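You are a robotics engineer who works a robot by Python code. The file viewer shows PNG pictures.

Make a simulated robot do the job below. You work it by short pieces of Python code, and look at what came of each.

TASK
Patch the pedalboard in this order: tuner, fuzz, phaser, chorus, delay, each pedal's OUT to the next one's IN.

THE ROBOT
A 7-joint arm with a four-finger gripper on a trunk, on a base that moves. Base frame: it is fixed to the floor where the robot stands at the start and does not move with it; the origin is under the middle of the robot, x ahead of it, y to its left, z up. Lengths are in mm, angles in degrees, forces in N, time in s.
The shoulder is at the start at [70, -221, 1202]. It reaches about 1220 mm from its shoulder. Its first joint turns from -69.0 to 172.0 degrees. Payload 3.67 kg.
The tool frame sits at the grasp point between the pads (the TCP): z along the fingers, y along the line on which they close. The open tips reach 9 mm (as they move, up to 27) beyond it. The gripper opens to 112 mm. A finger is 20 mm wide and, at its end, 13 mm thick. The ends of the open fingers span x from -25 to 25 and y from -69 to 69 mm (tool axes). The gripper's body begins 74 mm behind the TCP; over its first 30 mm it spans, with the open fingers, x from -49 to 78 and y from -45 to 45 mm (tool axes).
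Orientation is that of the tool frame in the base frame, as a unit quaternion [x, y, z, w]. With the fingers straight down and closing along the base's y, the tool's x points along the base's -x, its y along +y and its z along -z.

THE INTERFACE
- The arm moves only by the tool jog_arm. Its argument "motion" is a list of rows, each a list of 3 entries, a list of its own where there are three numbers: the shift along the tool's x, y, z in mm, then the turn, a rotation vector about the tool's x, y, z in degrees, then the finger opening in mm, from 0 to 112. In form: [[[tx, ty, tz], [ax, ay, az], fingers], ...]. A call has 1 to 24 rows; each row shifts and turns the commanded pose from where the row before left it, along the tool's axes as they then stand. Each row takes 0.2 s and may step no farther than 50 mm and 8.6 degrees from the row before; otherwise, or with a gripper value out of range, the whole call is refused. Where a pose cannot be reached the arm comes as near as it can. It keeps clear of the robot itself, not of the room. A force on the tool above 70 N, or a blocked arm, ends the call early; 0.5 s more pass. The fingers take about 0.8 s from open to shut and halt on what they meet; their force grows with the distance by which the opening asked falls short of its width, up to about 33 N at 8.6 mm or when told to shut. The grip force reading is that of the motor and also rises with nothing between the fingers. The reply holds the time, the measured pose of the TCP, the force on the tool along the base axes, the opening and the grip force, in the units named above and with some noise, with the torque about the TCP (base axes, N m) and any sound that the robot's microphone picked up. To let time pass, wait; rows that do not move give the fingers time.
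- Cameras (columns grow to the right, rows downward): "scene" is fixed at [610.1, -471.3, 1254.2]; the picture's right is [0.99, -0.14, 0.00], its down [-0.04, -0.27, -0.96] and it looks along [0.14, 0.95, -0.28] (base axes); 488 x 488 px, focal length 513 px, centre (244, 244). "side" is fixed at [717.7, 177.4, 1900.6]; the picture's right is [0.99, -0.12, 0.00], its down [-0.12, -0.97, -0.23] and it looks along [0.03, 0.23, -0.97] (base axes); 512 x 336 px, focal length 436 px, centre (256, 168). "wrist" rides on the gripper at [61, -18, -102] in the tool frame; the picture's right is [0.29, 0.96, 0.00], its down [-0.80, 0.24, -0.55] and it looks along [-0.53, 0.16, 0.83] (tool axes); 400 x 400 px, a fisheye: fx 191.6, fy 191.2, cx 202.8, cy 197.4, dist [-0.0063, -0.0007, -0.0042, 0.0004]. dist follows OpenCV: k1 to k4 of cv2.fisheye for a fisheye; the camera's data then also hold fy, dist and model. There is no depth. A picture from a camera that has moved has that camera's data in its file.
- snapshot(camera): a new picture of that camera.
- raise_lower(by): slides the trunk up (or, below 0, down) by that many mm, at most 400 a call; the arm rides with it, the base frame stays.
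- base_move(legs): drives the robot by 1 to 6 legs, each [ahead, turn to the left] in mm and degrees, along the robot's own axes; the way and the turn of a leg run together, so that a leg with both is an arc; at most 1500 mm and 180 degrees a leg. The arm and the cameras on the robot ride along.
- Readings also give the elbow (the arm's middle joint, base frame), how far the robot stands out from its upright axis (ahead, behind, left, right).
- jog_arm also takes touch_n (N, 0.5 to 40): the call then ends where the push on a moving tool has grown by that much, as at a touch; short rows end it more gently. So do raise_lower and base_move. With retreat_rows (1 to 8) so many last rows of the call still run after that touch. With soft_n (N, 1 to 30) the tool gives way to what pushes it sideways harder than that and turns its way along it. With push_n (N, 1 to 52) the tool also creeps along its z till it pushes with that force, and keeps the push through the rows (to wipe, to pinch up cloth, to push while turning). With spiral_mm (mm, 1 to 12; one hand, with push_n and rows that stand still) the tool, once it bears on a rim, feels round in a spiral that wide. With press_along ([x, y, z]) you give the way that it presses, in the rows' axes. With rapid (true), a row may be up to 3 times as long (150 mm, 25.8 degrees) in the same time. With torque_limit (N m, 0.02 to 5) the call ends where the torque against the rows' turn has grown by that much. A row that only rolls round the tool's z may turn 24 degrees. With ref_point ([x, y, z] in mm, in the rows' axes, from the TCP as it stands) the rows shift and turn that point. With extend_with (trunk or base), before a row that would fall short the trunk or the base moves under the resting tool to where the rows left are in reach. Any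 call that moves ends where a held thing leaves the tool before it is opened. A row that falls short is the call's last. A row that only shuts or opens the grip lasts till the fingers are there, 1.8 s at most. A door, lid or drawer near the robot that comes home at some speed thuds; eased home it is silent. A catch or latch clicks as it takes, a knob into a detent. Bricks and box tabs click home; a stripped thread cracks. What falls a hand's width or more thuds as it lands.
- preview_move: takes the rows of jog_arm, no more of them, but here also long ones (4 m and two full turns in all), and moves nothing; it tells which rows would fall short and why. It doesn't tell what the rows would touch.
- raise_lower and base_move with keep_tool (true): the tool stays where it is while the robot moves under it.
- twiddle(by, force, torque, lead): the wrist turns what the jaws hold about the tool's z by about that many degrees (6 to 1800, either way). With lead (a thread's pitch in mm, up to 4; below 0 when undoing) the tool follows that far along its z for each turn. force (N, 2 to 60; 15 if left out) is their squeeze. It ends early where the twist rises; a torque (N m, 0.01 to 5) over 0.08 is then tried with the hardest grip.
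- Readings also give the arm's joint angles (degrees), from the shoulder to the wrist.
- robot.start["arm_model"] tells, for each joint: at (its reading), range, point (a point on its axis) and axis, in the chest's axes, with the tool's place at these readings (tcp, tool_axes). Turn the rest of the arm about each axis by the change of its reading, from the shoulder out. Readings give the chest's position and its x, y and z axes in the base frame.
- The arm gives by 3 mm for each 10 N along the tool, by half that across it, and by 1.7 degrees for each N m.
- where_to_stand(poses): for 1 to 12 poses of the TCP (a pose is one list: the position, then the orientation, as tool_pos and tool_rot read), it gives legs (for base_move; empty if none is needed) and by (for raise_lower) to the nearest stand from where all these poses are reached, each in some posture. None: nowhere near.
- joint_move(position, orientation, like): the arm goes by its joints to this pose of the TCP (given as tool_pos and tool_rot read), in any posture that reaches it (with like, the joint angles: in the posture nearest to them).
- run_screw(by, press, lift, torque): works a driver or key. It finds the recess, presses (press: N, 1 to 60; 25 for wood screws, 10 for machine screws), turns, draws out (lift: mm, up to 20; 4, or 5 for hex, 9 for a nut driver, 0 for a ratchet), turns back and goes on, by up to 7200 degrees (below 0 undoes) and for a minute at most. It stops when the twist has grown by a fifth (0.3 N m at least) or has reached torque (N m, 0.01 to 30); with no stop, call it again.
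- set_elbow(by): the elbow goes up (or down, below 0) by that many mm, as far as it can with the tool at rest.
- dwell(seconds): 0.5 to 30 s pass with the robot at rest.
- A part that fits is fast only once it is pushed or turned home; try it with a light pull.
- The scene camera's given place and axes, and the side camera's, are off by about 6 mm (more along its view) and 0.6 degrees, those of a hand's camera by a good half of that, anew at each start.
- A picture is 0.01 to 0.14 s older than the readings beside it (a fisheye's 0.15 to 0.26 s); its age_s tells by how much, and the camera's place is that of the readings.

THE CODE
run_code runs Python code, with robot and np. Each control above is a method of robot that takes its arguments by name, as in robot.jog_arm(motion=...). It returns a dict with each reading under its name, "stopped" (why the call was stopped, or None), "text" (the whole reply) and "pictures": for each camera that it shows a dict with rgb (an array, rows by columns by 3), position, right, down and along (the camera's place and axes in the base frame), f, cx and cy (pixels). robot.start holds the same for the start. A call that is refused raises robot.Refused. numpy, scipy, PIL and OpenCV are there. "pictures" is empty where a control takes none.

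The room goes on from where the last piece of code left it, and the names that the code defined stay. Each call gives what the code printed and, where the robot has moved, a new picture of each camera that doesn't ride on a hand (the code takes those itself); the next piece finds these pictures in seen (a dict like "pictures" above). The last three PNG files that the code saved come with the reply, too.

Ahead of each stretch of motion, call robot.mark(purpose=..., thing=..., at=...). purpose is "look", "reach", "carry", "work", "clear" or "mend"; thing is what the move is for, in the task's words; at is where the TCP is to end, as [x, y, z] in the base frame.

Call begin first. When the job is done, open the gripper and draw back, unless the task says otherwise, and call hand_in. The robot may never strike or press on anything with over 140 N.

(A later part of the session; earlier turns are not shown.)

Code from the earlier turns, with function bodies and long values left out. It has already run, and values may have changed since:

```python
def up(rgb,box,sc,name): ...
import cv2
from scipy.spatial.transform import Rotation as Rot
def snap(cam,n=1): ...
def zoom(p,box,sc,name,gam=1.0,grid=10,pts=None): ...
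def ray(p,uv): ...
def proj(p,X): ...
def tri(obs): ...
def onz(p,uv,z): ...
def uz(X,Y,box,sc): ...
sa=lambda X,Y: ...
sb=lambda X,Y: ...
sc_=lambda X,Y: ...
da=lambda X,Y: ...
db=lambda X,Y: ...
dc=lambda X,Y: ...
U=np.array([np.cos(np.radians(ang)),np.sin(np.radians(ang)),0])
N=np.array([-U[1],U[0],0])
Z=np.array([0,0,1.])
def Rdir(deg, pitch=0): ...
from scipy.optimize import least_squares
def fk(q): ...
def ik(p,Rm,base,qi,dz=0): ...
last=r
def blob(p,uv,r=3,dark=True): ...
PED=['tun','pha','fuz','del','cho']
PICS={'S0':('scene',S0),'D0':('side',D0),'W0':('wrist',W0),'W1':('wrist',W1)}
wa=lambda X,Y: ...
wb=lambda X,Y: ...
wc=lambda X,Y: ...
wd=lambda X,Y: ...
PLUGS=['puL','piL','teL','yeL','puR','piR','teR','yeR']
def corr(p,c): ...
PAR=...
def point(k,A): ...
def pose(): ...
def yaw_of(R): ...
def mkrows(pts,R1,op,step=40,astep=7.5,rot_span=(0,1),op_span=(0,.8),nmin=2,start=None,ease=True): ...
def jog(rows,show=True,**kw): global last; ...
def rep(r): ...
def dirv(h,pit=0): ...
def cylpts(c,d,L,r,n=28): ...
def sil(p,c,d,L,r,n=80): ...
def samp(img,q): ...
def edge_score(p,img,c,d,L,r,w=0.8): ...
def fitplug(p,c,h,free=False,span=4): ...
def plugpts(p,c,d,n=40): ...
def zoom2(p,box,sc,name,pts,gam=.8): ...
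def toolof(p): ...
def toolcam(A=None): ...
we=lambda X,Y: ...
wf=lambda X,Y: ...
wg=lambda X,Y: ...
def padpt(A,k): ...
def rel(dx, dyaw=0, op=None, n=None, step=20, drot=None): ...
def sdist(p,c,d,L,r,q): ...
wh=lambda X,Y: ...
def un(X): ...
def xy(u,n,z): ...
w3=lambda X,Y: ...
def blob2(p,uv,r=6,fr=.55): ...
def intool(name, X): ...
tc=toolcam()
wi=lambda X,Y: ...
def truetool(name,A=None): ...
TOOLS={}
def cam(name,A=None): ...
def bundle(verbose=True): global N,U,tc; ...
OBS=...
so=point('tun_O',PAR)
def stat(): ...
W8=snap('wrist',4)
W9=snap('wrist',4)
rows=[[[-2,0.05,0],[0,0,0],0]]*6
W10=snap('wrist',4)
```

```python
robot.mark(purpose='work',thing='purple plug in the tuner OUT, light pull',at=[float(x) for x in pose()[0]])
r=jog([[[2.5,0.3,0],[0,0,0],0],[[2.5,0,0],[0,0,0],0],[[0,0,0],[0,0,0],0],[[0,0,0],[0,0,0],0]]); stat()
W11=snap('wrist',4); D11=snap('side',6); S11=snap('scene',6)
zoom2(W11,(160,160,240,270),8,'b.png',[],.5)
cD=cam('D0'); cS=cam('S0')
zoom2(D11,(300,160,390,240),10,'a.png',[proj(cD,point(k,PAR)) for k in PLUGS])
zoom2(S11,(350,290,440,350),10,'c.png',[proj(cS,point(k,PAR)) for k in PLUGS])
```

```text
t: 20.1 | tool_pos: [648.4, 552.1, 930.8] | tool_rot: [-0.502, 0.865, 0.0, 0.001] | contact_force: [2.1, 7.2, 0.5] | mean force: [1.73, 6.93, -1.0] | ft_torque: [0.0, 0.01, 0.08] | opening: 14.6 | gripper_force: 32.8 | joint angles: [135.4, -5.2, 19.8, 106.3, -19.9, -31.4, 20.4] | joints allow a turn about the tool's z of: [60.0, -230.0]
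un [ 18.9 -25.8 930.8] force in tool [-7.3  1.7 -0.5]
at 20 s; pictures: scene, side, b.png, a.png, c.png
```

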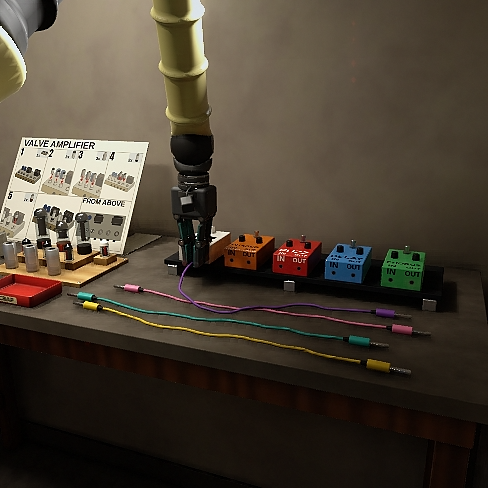

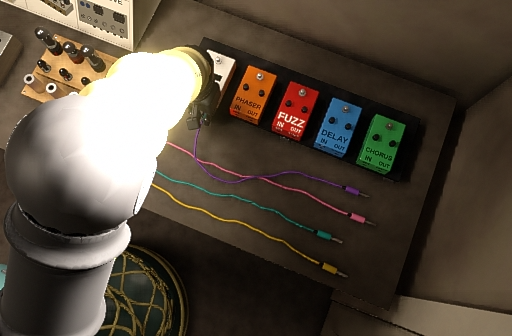

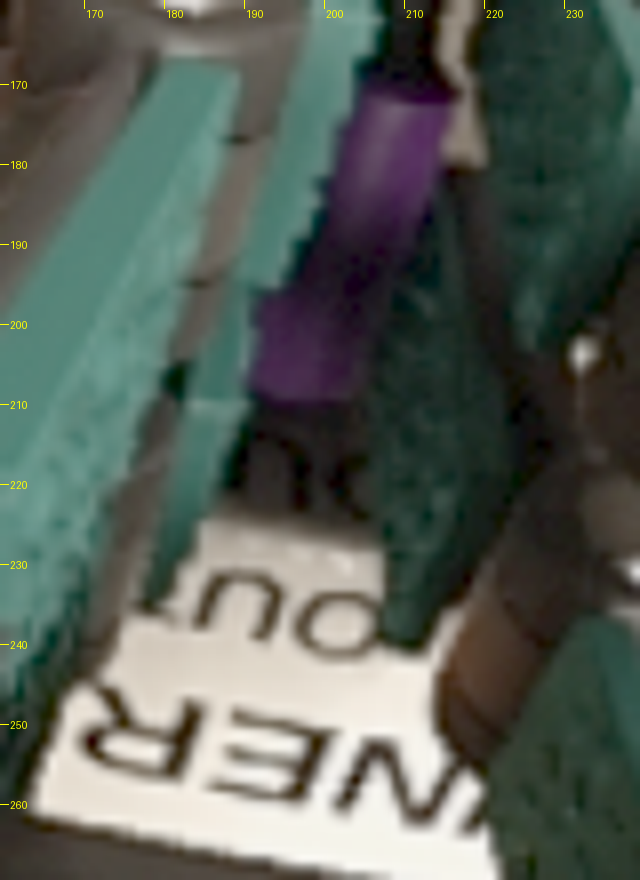

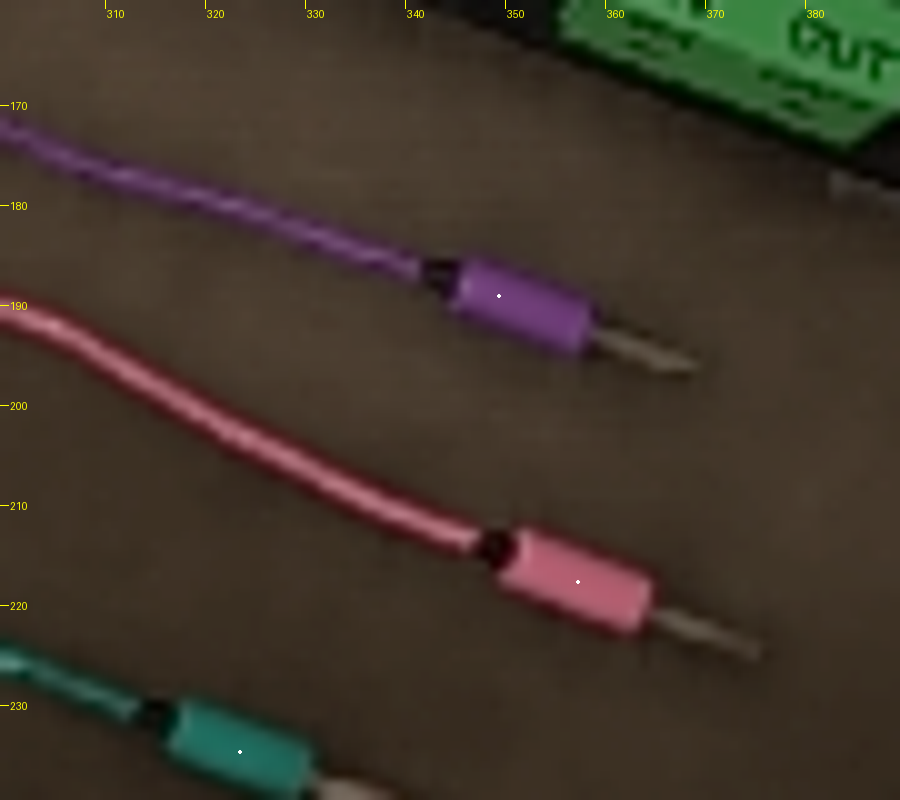

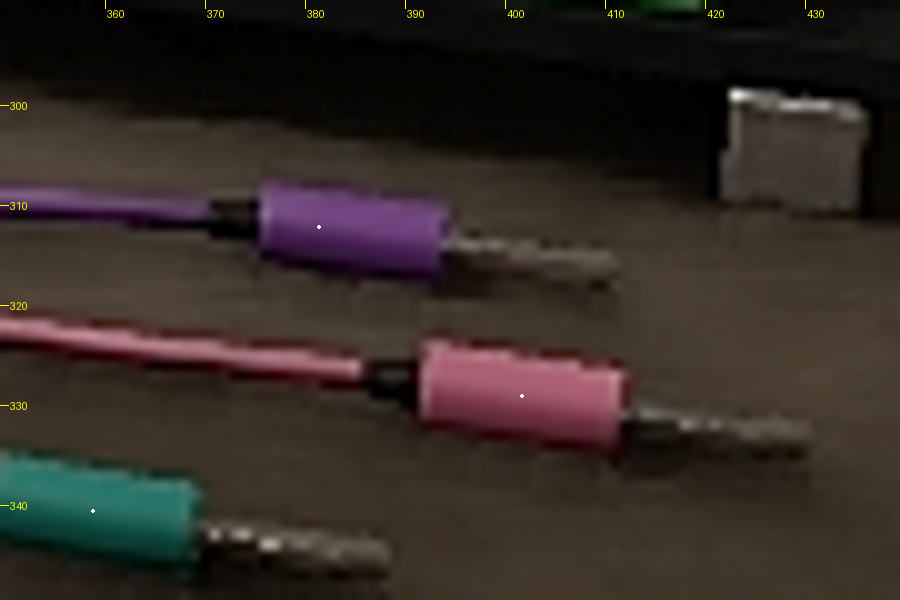

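```python
def plug_from(c,ctr,tip,z=None):
    z=z or PAR['zp'][0]; a=onz(c,ctr,z); b=onz(c,tip,z); d=b-a; h=np.degrees(np.arctan2(d[1],d[0])); return a,(h if h>-110 else h+360),np.linalg.norm(d)
a,h,l=plug_from(cD,uz(523,305,(300,160),10),uz(700,368,(300,160),10)); print(a,h,l,un(a))
print(plug_from(cS,uz(354,231,(350,290),10),uz(618,266,(350,290),10)))
ZG=888.3
def hover(a,h,dz=38): 
    t=a-dirv(h)*12; t[2]=ZG+dz; return t
def release_rows(op,back=-2.0):
    return [[[back,0,0],[0,0,0],op],[[0,0,0],[0,0,0],op]]
tgt=hover(a,h)
robot.mark(purpose='clear',thing='purple plug in the tuner OUT',at=[float(x) for x in pose()[0]+Z*45])
jog(release_rows(28)); p0,R0=pose()
robot.mark(purpose='reach',thing='purple patch cable, right plug',at=[float(x) for x in tgt])
u0=un(p0); u1=un(tgt)
rows=mkrows([xy(u0[0],u0[1]-3,u0[2]+35),xy(u0[0]+60,-50,990),xy(u1[0]-70,u1[1]-3,975),tgt],Rdir(h),30,step=45,astep=8.4,rot_span=(0.15,1)); print(len(rows))
jog(rows)
W12=snap('wrist',4); S12=snap('scene',6)
zoom(W12,(0,0,400,400),3,'a.png',0.7,grid=50)
zoom2(W12,(160,110,260,220),9,'b.png',plugpts(corr(W12,PAR['wrist']),a,dirv(h)),.6)
zoom(S12,(170,230,250,300),12,'c.png',.6)
```

```text
[977.4 331.4 867.5] -27.052889883359285 44.477335599530626 [413.8 -58.4 867.5]
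(array([977.6, 331.6, 867.5]), np.float64(-27.184814151412933), np.float64(45.54059178646876))
t: 20.7 | tool_pos: [646.7, 550.9, 933.8] | tool_rot: [-0.499, 0.867, 0.0, 0.001] | contact_force: [0.3, 0.0, 0.2] | ft_torque: [0.03, 0.01, 0.01] | opening: 27.8 | gripper_force: 1.0 | joint angles: [135.6, -5.3, 19.8, 106.5, -19.7, -31.3, 20.7] | joints allow a turn about the tool's z of: [60.0, -230.0]
13
t: 23.8 | tool_pos: [969.7, 337.8, 925.5] | tool_rot: [0.232, 0.973, 0.0, -0.002] | contact_force: [0.3, -0.9, 0.3] | ft_torque: [0.03, -0.04, 0.0] | opening: 28.6 | gripper_force: 0.0 | joint angles: [132.3, 8.8, -10.6, 96.8, 3.6, -35.3, 55.9] | joints allow a turn about the tool's z of: [160.0, -280.0]
at 24 s; pictures: scene, side, a.png, b.png, c.png
```

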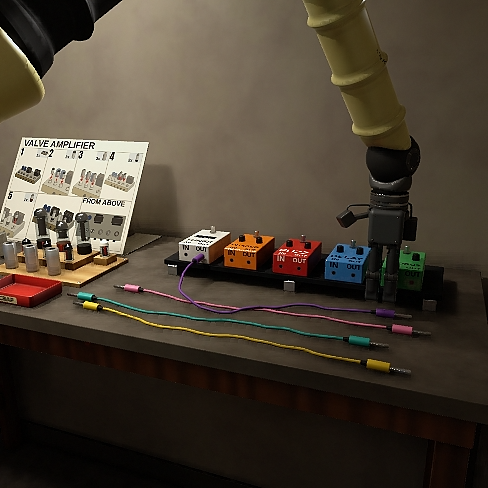

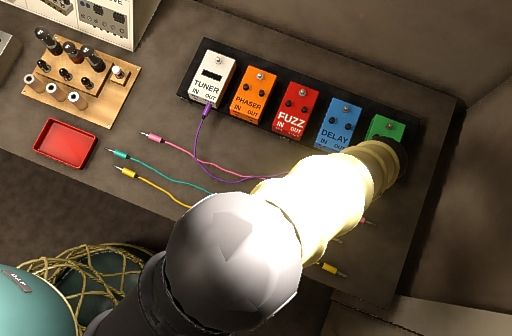

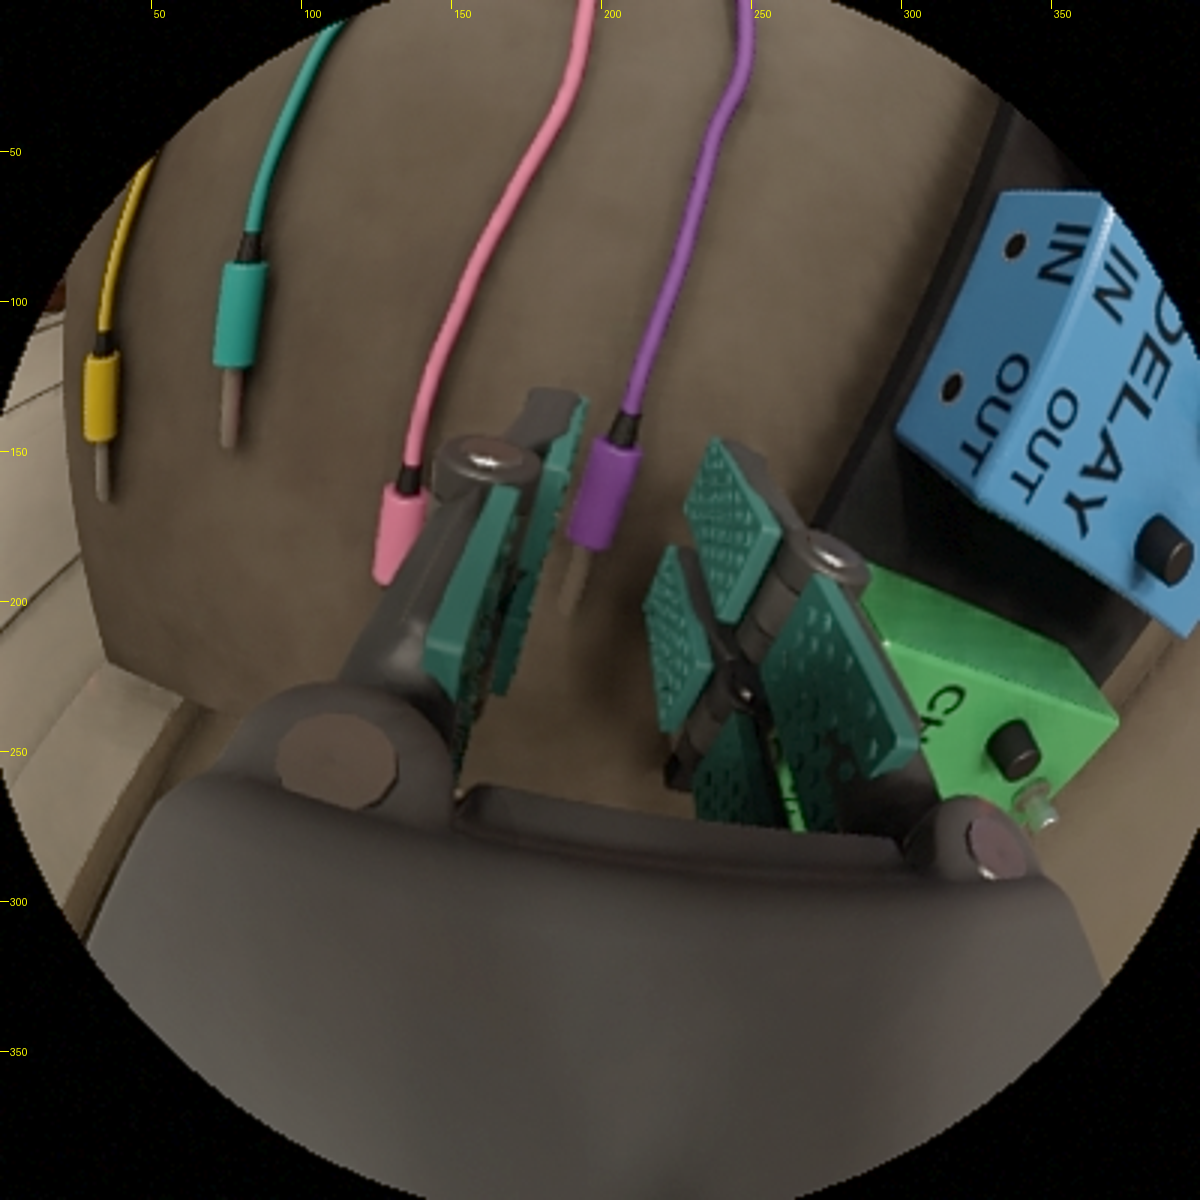

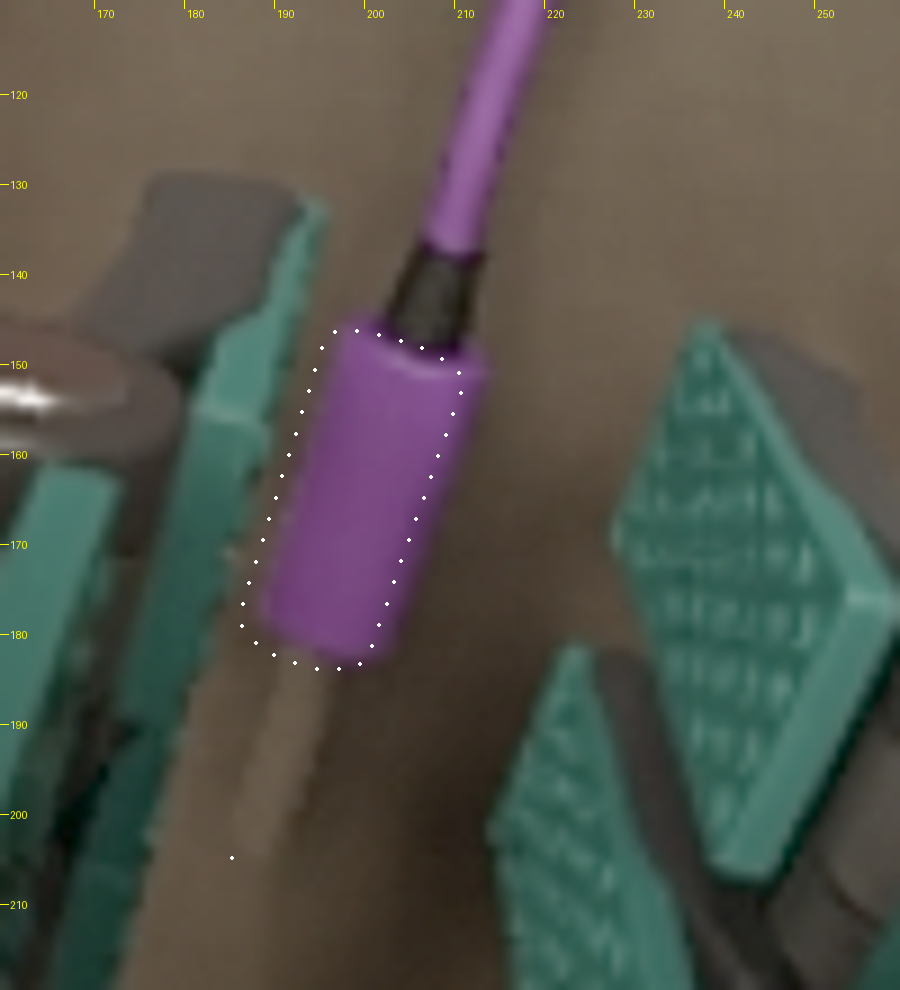

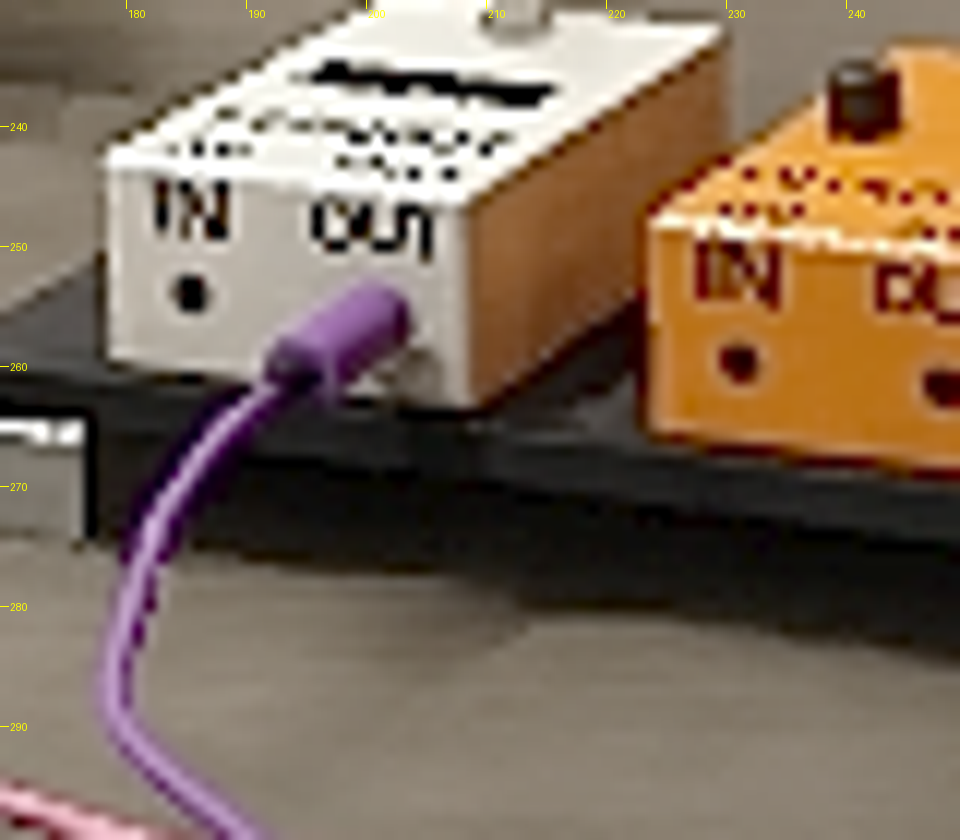

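```python
def outline(p,uv,rad=32):
    u,v=int(round(uv[0])),int(round(uv[1])); x0,y0=max(u-rad,0),max(v-rad,0)
    sub=p['rgb'][y0:v+rad,x0:u+rad].astype(np.float32); K=4
    big=cv2.resize(sub,None,fx=K,fy=K,interpolation=cv2.INTER_CUBIC)
    ref=np.median(p['rgb'][v-2:v+3,u-2:u+3].reshape(-1,3),0).astype(float)
    bg=np.array([1,.87,.72]); bg/=np.linalg.norm(bg)
    ax=ref-(ref@bg)*bg; m=(big@ax)/(ax@ax)
    n,lab=cv2.connectedComponents(cv2.morphologyEx((m>.45).astype(np.uint8),cv2.MORPH_OPEN,np.ones((5,5),np.uint8)))
    mk=(lab==lab[(v-y0)*K+2,(u-x0)*K+2]).astype(np.uint8)
    cn=max(cv2.findContours(mk,cv2.RETR_EXTERNAL,cv2.CHAIN_APPROX_NONE)[0],key=len)[::4,0,:]
    return (cn+.5)/K-.5+[x0,y0]
def fitbarrel(c,uv,h,z=None,rad=32):
    z=z or PAR['zp'][0]; q=outline(c,uv,rad); a=onz(c,uv,z)
    f=lambda x:np.r_[sdist(c,np.r_[x[:2],z],dirv(x[2]),x[3],x[4],q),(x[3]-30.5)*2,(x[4]-7)*3]
    rr=least_squares(f,[a[0],a[1],h,30.5,7],loss='soft_l1',f_scale=.5)
    return np.r_[rr.x[:2],z],rr.x[2],rr.x[3:],q
PICS['W12']=('wrist',W12)
for k,q in dict(del_I=(1015,245),del_O=(953,387)).items(): OBS.append(('W12',k,w3(*q),.35))
c=corr(W12,PAR['wrist'])
for k,q in dict(teR=(240,315),yeR=(101,397)).items():
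    cc,hh,ex,_=fitbarrel(c,w3(*q),-29); print(k,cc,hh,ex); OBS.append(('W12',k,tuple(proj(c,cc)),.5))
bundle()
c=cam('W12'); cc,hh,ex,q=fitbarrel(c,uz(372,490,(160,110),9),h); a=intool('W12',cc); d=intool('W12',cc+dirv(hh)*100)-a
print(cc,hh,ex,'tool',a,d,truetool('W12')[0])
print(intool('W12',onz(c,uz(254,855,(160,110),9),cc[2])))
zoom2(W12,(160,110,260,220),9,'b.png',plugpts(c,cc,dirv(hh)),.6)
```

```text
teR [893.1 235.3 867.5] -28.59408381138552 [30.8  6.3]
yeR [895.1 157.4 867.5] -31.980009925810027 [30.1  6.5]
scene [ 0.72  3.28 -4.94 -0.62 -0.38 -0.06] +- [2.74 2.19 2.07 0.12 0.15 0.07]
side [ 1.38  2.16  2.17 -0.08  0.34 -0.06] +- [3.58 4.   2.17 0.22 0.19 0.13]
wrist [-2.    1.91  6.4  -0.    0.03 -0.24] +- [0.39 0.57 0.89 0.17 0.16 0.14]
yaw [-29.04] +- [0.23]
dim [ 73.33 119.95 935.32 910.92  19.01] +- [0.43 0.62 0.99 0.92 0.09]
zp [867.4] +- [0.84]
wood [406.31 554.54 865.66] +- [1.24 1.26 1.63]
tun [644.04 584.17] +- [0.58 0.74]
pha [738.47 531.85] +- [0.61 0.73]
fuz [832.75 479.48] +- [0.72 0.85]
del [927.22 427.24] +- [0.83 0.89]
cho [1021.57  374.64] +- [1.06 1.16]
puL [510.29 593.3 ] +- [0.71 0.84]
piL [515.44 520.  ] +- [0.65 0.75]
teL [428.39 488.54] +- [0.76 0.88]
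yeL [446.65 439.58] +- [0.73 0.85]
puR [971.81 335.58] +- [1.06 1.12]
piR [978.89 265.45] +- [1.1  1.11]
teR [893.09 235.63] +- [0.95 0.92]
yeR [894.18 158.36] +- [1.05 1.03]
eW0 [-0.39  1.03  0.4   0.14 -0.03  0.16] +- [0.97 0.98 0.76 0.15 0.18 0.2 ]
eW1 [ 0.21  0.37 -0.51  0.01  0.12  0.17] +- [0.82 0.8  0.64 0.19 0.19 0.24]
pad [24.56  5.29 56.45  8.46 16.39 26.74] +- [0.27 0.21 0.45 0.78 0.24 0.91]
wood2 [492.05 712.35 865.48] +- [1.25 1.99 2.17]
eW2 [-0.18 -0.54 -0.73 -0.09  0.16  1.66] +- [0.68 0.79 0.59 0.21 0.25 0.28]
eW6 [ 1.01  0.15  0.67 -0.25  0.06 -1.15] +- [0.61 0.55 0.48 0.16 0.21 0.24]
eW7 [ 0.03  0.01 -0.2   0.08 -0.13  0.17] +- [0.59 0.55 0.48 0.16 0.23 0.24]
eW12 [-0.75 -0.36  0.32  0.03 -0.06  0.58] +- [0.85 0.87 0.58 0.21 0.24 0.24]
res W1 tun_O [0.1 0.9]
rms 0.5957847866761727
[977.3 332.7 867.4] -27.572874459700913 [30.1  6.7] tool [-9.8 -1.9 57.4] [-100.    -0.7   -0.5] [969.8 338.9 924.8]
[-55.6  -1.6  57.1]
at 24 s; pictures: b.png
```

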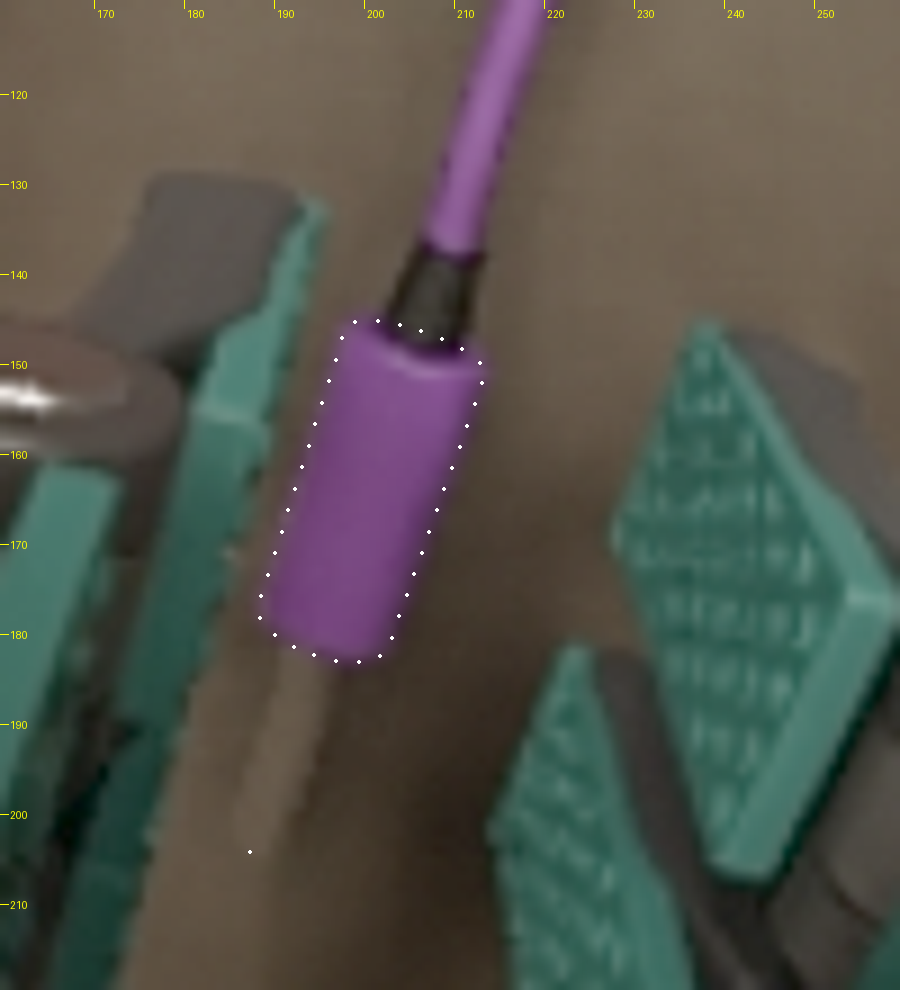

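```python
GX,GZ=-12.3,20.7
def descend(a,d,op,thing):
    dx=np.array([a[0]-GX,a[1],a[2]-GZ]); rz=np.degrees(np.arctan2(-d[1],-d[0]))
    dx[1]-=GX*np.sin(np.radians(rz))
    p,R=pose(); robot.mark(purpose='reach',thing=thing,at=[float(x) for x in p+R.apply(dx)])
    rows=mkrows([dx*[1,1,.6],dx],Rot.from_rotvec([0,0,rz],degrees=True),op,step=15,start=(np.zeros(3),Rot.identity()),rot_span=(0,.7))
    return jog(rows)
def inhand(name='a.png',z=None):
    W=snap('wrist',4); tp,tR=toolof(W); z=z or tp[2]-PAR['zp'][0]
    zoom2(W,(160,120,260,250),8,name,plugpts(tc,np.array([GX,0,z]),np.array([-1.,0,0])),.6); print('z',z)
    try:
        uv=proj(tc,[GX,0,z]); c=dict(tc); c['rgb']=W['rgb']; cc,hh,ex,_=fitbarrel(c,uv,180,z=z,rad=40); print(cc,hh,ex)
    except Exception as e: print(e)
    return W
descend(a,d,28.6,'purple patch cable, right plug')
W=inhand()
```

```text
t: 25.0 | tool_pos: [964.9, 337.4, 890.0] | tool_rot: [0.235, 0.972, -0.002, -0.003] | contact_force: [-0.2, 0.3, -0.5] | ft_torque: [-0.02, 0.01, 0.02] | opening: 28.6 | gripper_force: 0.1 | joint angles: [129.5, 9.0, -10.1, 97.0, 4.2, -32.4, 55.9] | joints allow a turn about the tool's z of: [160.0, -280.0]
z 22.552081546628642
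[-14.3   2.5  22.6] 179.7176520912682 [29.7  6.8]
at 25 s; pictures: scene, side, a.png
```

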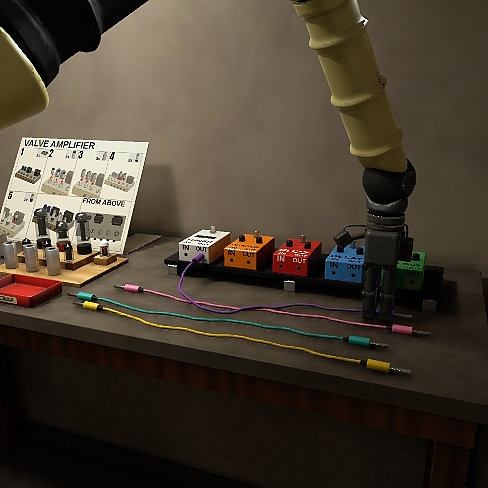

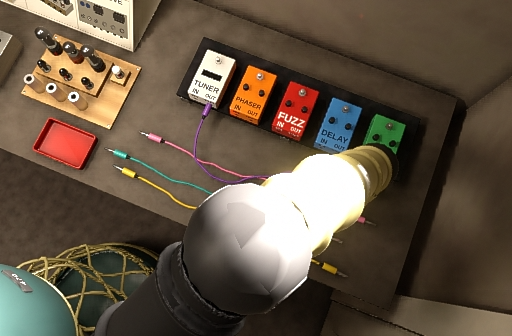

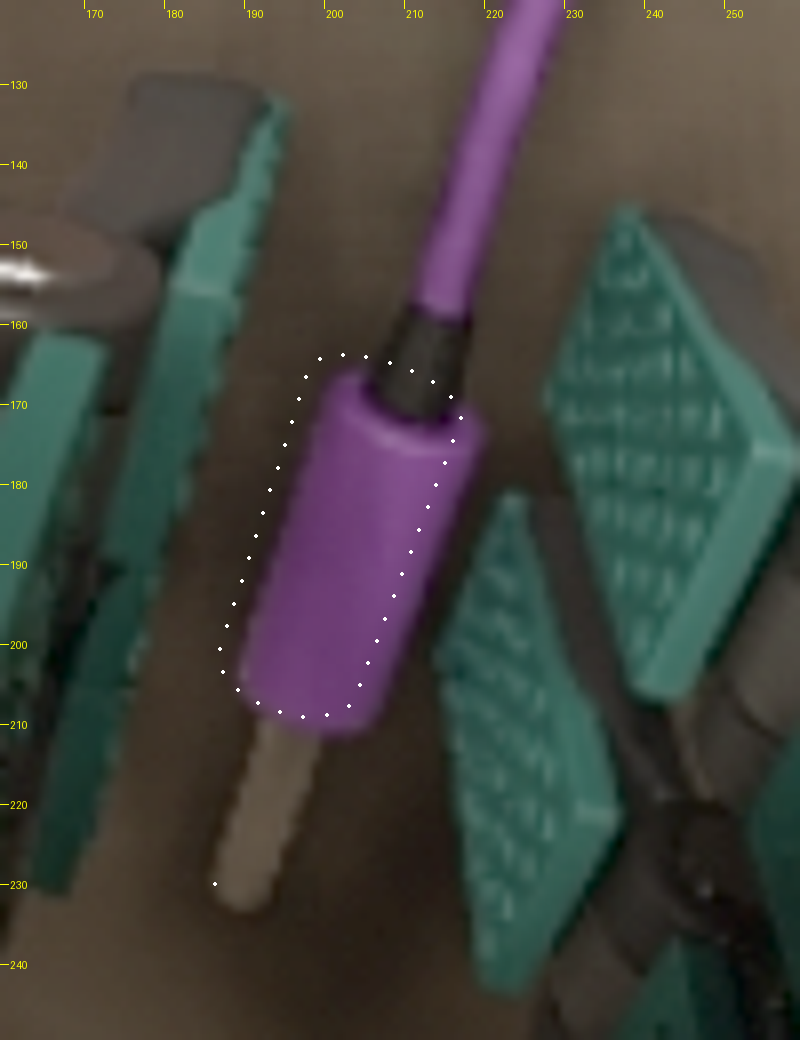

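```python
jog([[[-0.8,1.5,1.6],[0,0,0],24],[[0,0,0],[0,0,0],20],[[0,0,0],[0,0,0],0],[[0,0,0],[0,0,0],0]])
W=inhand(); ZH=toolof(W)[0][2]/2+last['tool_pos'][2]/2-PAR['zp'][0]; print(ZH)
```

```text
t: 26.1 | tool_pos: [965.0, 338.5, 888.8] | tool_rot: [0.235, 0.972, -0.002, -0.003] | contact_force: [-0.3, -0.6, -0.7] | mean force: [-0.02, 0.03, 0.43] | ft_torque: [-0.01, -0.04, -0.01] | opening: 14.5 | gripper_force: 32.5 | joint angles: [129.3, 9.0, -10.0, 96.7, 4.3, -32.4, 55.9] | joints allow a turn about the tool's z of: [160.0, -280.0]
z 20.648869680432767
[-16.5   1.5  20.6] 181.85536067542893 [30.3  4.7]
21.023673190556337
at 26 s; pictures: scene, side, a.png
```

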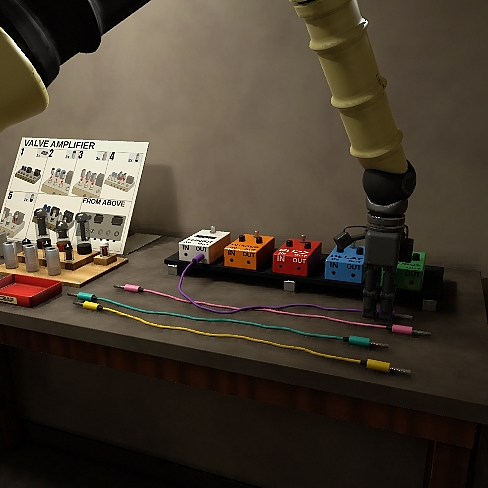

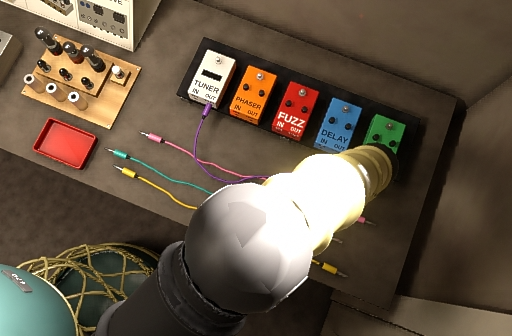

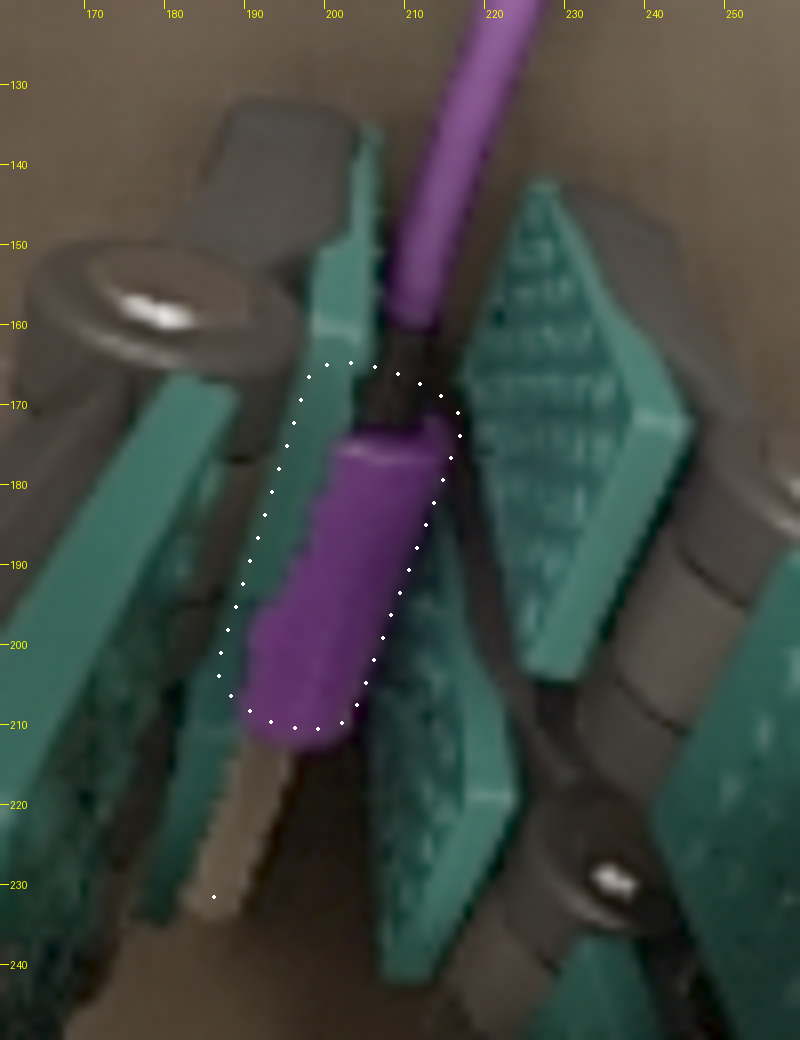

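```python
HI=PAR['yaw'][0]+90
TIP=np.array([-61,0.3,21.])
def carry(sock,thing,via,gap=9,rot_span=(0.08,.95),step=35):
    so=point(sock,PAR); tgt=so-N*(-TIP[0]+gap)+Z*TIP[2]+U*TIP[1]
    robot.mark(purpose='carry',thing=thing,at=[float(x) for x in tgt])
    rows=mkrows(via+[tgt-N*8+Z*1,tgt],Rdir(HI),0,step=step,astep=8.4,rot_span=rot_span); print(len(rows),un(tgt))
    return jog(rows)
def look_socket(sock,name):
    W=snap('wrist',6); PICS[name]=('wrist',W); c=corr(W,PAR['wrist'])
    ks=[p+'_'+x for p in PED for x in 'IO']; pr={k:proj(c,point(k,PAR)) for k in ks}
    zoom2(W,(0,100,400,300),3.5,'a.png',list(pr.values()),.7)
    zoom2(W,(160,190,230,270),14,'b.png',[pr[sock]]+[proj(tc,[x,TIP[1],TIP[2]]) for x in (TIP[0],TIP[0]+10,TIP[0]+20)],.6)
    return W,pr
p0,_=pose(); u0=un(p0)
carry('fuz_I','purple patch cable, plug to the fuzz IN',[xy(u0[0]-8,u0[1]-4,u0[2]+32),xy(310,-95,960),xy(215,-92,940)])
W13,pr=look_socket('fuz_I','W13')
```

```text
13 [197.1 -69.9 931.9]
t: 29.3 | tool_pos: [786.2, 429.6, 930.2] | tool_rot: [-0.505, 0.863, -0.001, 0.0] | contact_force: [0.4, 1.1, -0.1] | ft_torque: [0.0, -0.01, 0.0] | opening: 14.0 | gripper_force: 32.9 | joint angles: [136.5, 8.8, 10.0, 110.0, -27.4, -30.2, 10.4] | joints allow a turn about the tool's z of: [140.0, -210.0]
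at 29 s; pictures: scene, side, a.png, b.png
```

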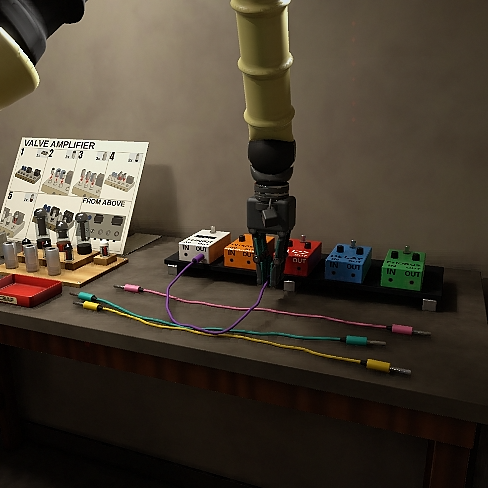

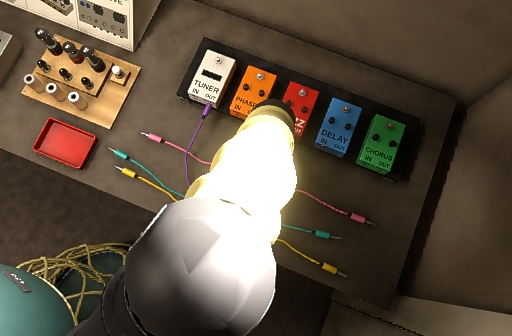

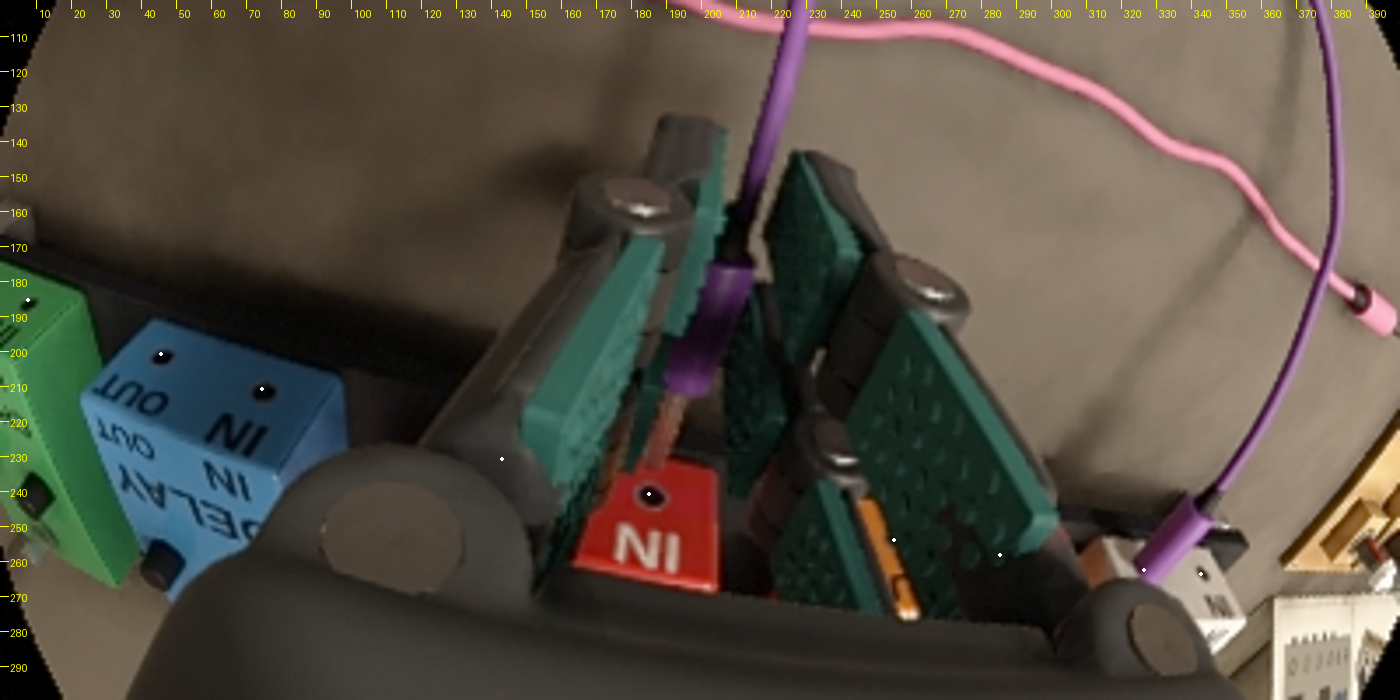

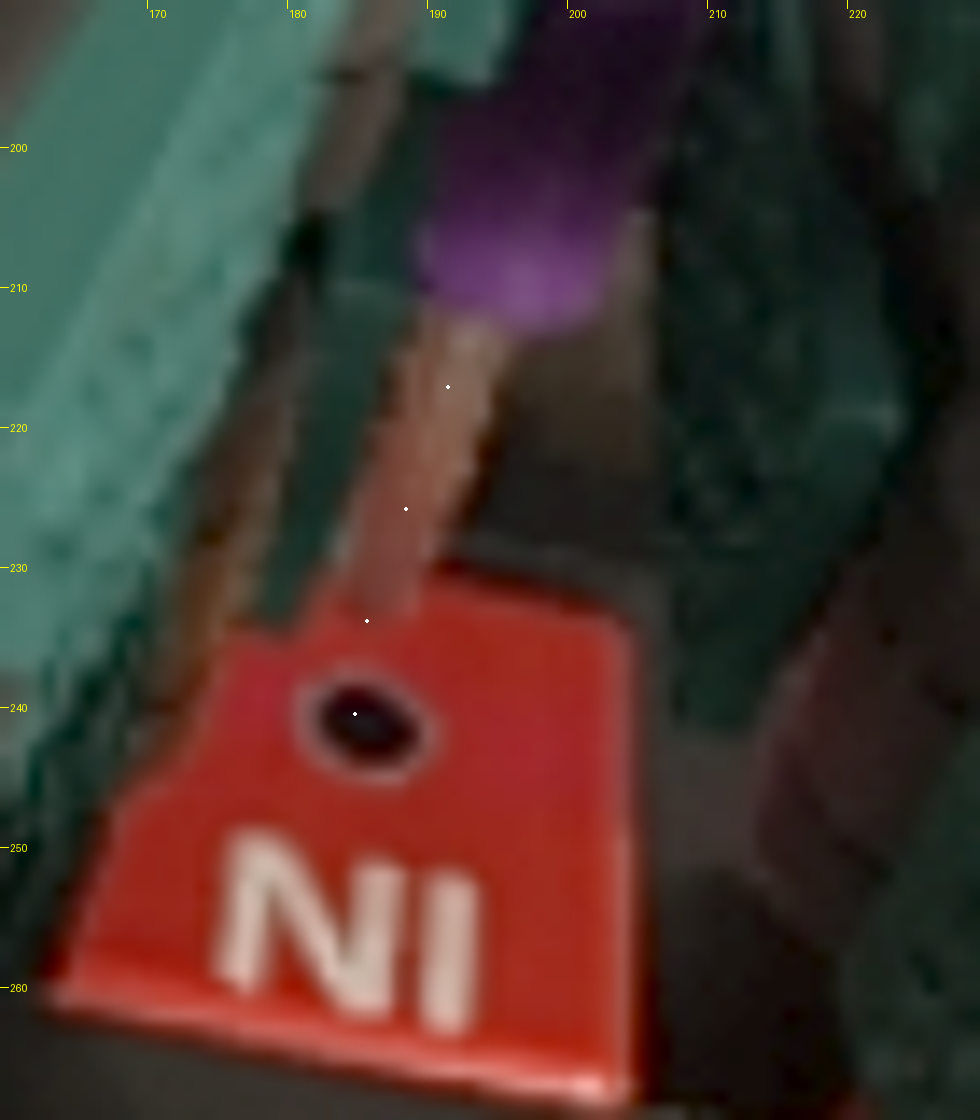

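```python
wj=lambda X,Y:uz(X,Y,(0,100),3.5)
OBS.append(('W13','fuz_I',wi(367,725),.3))
for k,q in dict(del_I=(264,392),del_O=(162,357),tun_I=(1202,574)).items():
    b=blob2(W13,wj(*q),r=5 if k!='tun_I' else 3); print(b,wj(*q)); OBS.append(('W13',k,b,.3))
bundle()
def offs(nm,sock):
    so=point(sock,PAR); a=intool(nm,so); d=intool(nm,so+N*100)-a; print('socket in tool',a,'axis',d,'true',truetool(nm)[0],'read',TOOLS[nm][0],last['tool_pos']); return a,d
a,d=offs('W13','fuz_I')
print(onz(tc,wi(372,622),21),onz(tc,wi(395,530),21),onz(tc,wi(462,340),21))
```

```text
(75.02627118644068, 211.73870056497177) (74.92857142857143, 211.5)
(46.1043, 201.7176) (45.785714285714285, 201.5)
(343.1849489795918, 263.43979591836734) (342.92857142857144, 263.5)
scene [ 0.78  3.3  -4.68 -0.62 -0.39 -0.07] +- [2.7  2.18 2.01 0.12 0.15 0.07]
side [ 1.27  2.14  2.35 -0.07  0.34 -0.07] +- [3.57 3.99 2.13 0.22 0.19 0.13]
wrist [-2.03  1.88  6.4  -0.    0.04 -0.24] +- [0.37 0.56 0.87 0.17 0.14 0.14]
yaw [-29.03] +- [0.23]
dim [ 73.31 119.91 935.39 910.99  19.01] +- [0.42 0.61 0.98 0.91 0.09]
zp [867.47] +- [0.84]
wood [406.26 554.51 865.75] +- [1.24 1.25 1.63]
tun [643.94 584.22] +- [0.55 0.72]
pha [738.35 531.96] +- [0.55 0.67]
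fuz [832.6  479.67] +- [0.62 0.74]
del [927.1  427.38] +- [0.75 0.8 ]
cho [1021.44  374.84] +- [0.98 1.1 ]
puL [510.22 593.32] +- [0.69 0.84]
piL [515.38 520.02] +- [0.63 0.75]
teL [428.36 488.53] +- [0.75 0.87]
yeL [446.63 439.59] +- [0.72 0.84]
puR [971.71 335.77] +- [0.98 1.08]
piR [978.8  265.65] +- [1.03 1.06]
teR [893.01 235.81] +- [0.88 0.87]
yeR [894.12 158.56] +- [0.99 0.98]
eW0 [-0.43  1.13  0.43  0.14 -0.04  0.15] +- [0.97 0.98 0.76 0.14 0.17 0.19]
eW1 [ 0.2   0.38 -0.53  0.01  0.11  0.15] +- [0.81 0.8  0.63 0.18 0.19 0.23]
pad [24.57  5.29 56.47  8.5  16.39 26.79] +- [0.26 0.21 0.44 0.77 0.24 0.9 ]
wood2 [491.94 712.33 865.56] +- [1.23 1.98 2.16]
eW2 [-0.27 -0.53 -0.76 -0.09  0.15  1.64] +- [0.66 0.77 0.58 0.21 0.25 0.27]
eW6 [ 0.94  0.25  0.63 -0.25  0.06 -1.18] +- [0.57 0.52 0.45 0.16 0.21 0.22]
eW7 [-0.03  0.1  -0.24  0.09 -0.13  0.15] +- [0.56 0.52 0.45 0.16 0.23 0.23]
eW12 [-0.62 -0.27  0.26  0.03 -0.06  0.57] +- [0.79 0.81 0.56 0.21 0.24 0.24]
eW13 [ 0.29 -0.41  0.17 -0.02  0.03  0.22] +- [0.59 0.61 0.52 0.15 0.24 0.24]
res W1 tun_O [0.1 0.9]
rms 0.5853501572509592
socket in tool [-67.3   2.   18.2] axis [-100.     0.6    0.1] true [784.6 429.2 929.2] read [784.4 429.7 929.3] [786.2, 429.6, 930.2]
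[-61.    0.6  21. ] [-52.8   0.1  21. ] [-37.3   0.2  21. ]
at 29 s; pictures: none, as the robot has not moved
```

```python
def solve_pic(W,obs,prior=(1,1,.8,.25,.25,1.2)):
    # pose of one wrist picture against the fixed model
    PICS['tmp']=('wrist',W); TOOLS.pop('tmp',None); A=dict(PAR)
    def f(e):
        A['etmp']=e; c=cam('tmp',A); return np.r_[np.concatenate([(proj(c,point(k,PAR))-uv)/.3 for k,uv in obs]),e/prior]
    rr=least_squares(f,np.zeros(6),loss='soft_l1',f_scale=2); A['etmp']=rr.x; tp,tR=truetool('tmp',A); del PICS['tmp']
    return tp,tR,rr
def measure(sock,others,W=None,show=True):
    W=W or snap('wrist',6); c=corr(W,PAR['wrist']); obs=[]
    for k in [sock]+others:
        uv=proj(c,point(k,PAR)); g=cv2.GaussianBlur(W['rgb'].max(2).astype(np.float32),(0,0),1.2); u,v=int(round(uv[0])),int(round(uv[1])); R_=4
        sub=g[v-R_:v+R_+1,max(u-R_,0):u+R_+1]; j,i=np.unravel_index(sub.argmin(),sub.shape)
        obs.append((k,np.array(blob2(W,(max(u-R_,0)+i,v-R_+j),r=6 if abs(u-200)<120 else 4))))
    tp,tR,rr=solve_pic(W,obs); so=point(sock,PAR); a=tR.inv().apply(so-tp); d=tR.inv().apply(N*100)
    print('socket in tool',a,'axis',d,'off',a-TIP,'res',rr.fun[:-6]*.3,'e',rr.x,'z',tp[2],last['tool_pos'][2])
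    if show: zoom2(W,(160,190,230,270),12,'b.png',[obs[0][1]]+[proj(tc,[x,TIP[1],TIP[2]]) for x in (TIP[0],a[0],TIP[0]+10,TIP[0]+20)],.6)
    return a,d,W,obs
robot.mark(purpose='carry',thing='purple patch cable, plug to the fuzz IN',at=[float(x) for x in point('fuz_I',PAR)-N*63+Z*21])
jog([[[-1.5,1.0,-1.6],[0,0,0],0],[[-1.5,0.4,-0.8],[0,0,0],0]])
a,d,W,_=measure('fuz_I',['del_I','del_O','tun_I'])
```

```text
t: 30.1 | tool_pos: [784.0, 430.8, 931.0] | tool_rot: [-0.505, 0.863, -0.002, 0.0] | contact_force: [0.9, 0.0, -0.3] | ft_torque: [0.03, 0.01, -0.02] | opening: 14.0 | gripper_force: 32.5 | joint angles: [136.5, 8.7, 10.2, 109.9, -27.3, -30.4, 10.5] | joints allow a turn about the tool's z of: [140.0, -210.0]
blob touches border (np.int64(346), np.int64(258))
socket in tool [-63.3   0.   20.4] axis [-99.9   3.9  -0. ] off [-2.3 -0.3 -0.6] res [ 0.5 -2.8 -0.2 -0.  -0.1  1.  -0.3  0.6] e [-2.5  2.7 -0.4  0.2 -0.1  2.1] z 931.3740278428522 931.0
at 30 s; pictures: scene, side, b.png
```

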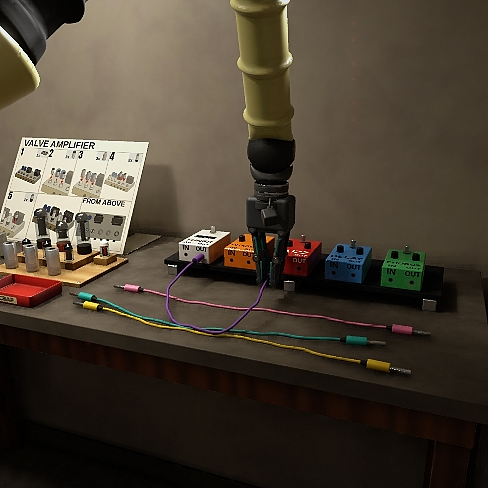

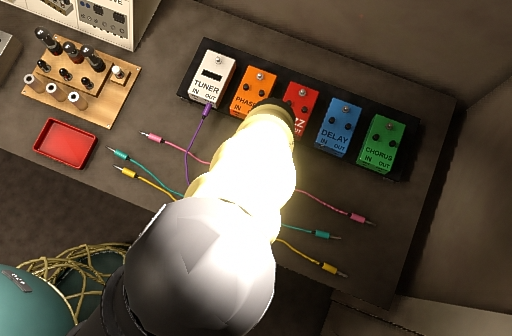

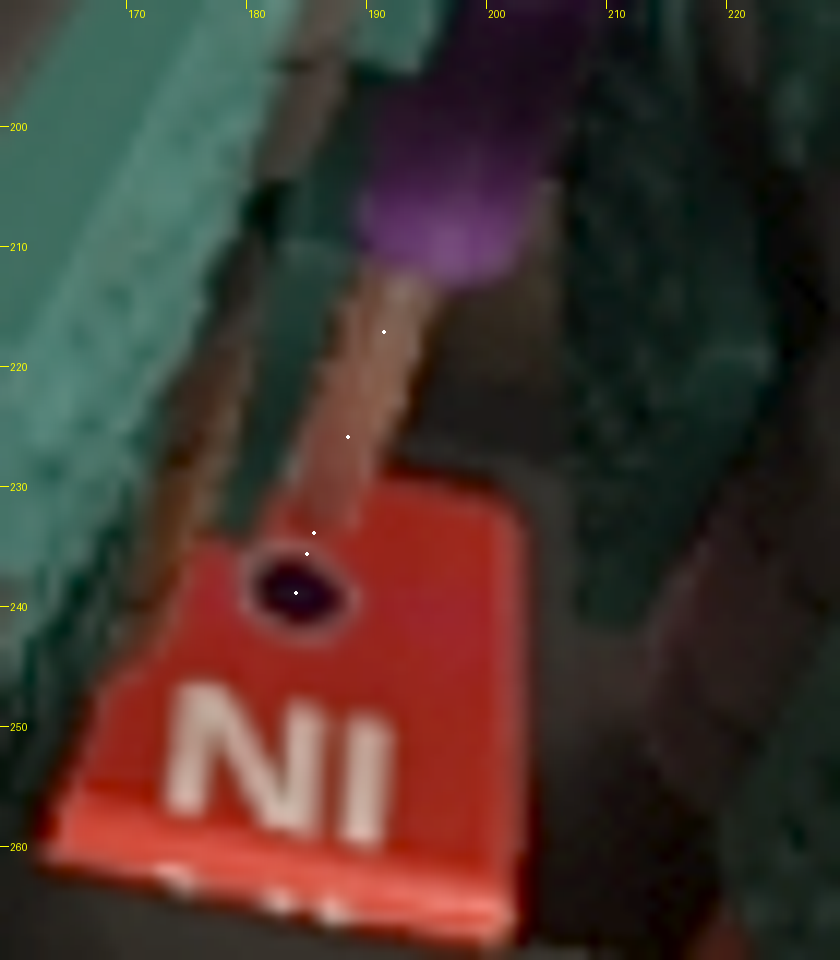

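```python
a,d,W,_=measure('fuz_I',['del_I','del_O'],W=W,show=False)
c=corr(W,PAR['wrist']); b=blob2(W,proj(c,point('tun_I',PAR))+[0,0],r=3); print(b,proj(c,point('tun_I',PAR)))
tp,tR,rr=solve_pic(W,_+[('tun_I',np.array(b))]); print(tR.inv().apply(point('fuz_I',PAR)-tp),rr.x,rr.fun[:-6]*.3)
```

```text
socket in tool [-66.7   0.5  20.3] axis [-100.     0.5   -0.1] off [-5.7  0.2 -0.7] res [ 0.1 -0.1  0.   0.  -0.2  0. ] e [ 0.9  0.1 -0.4  0.2 -0.   0.2] z 931.3411503035512 931.0
(342.44265463917526, 262.60399484536083) [342.4 262.2]
[-66.8   0.5  20.3] [ 0.9  0.1 -0.4  0.2 -0.   0.2] [ 0.1 -0.   0.   0.  -0.2  0.  -0.  -0. ]
at 30 s; pictures: none, as the robot has not moved
```

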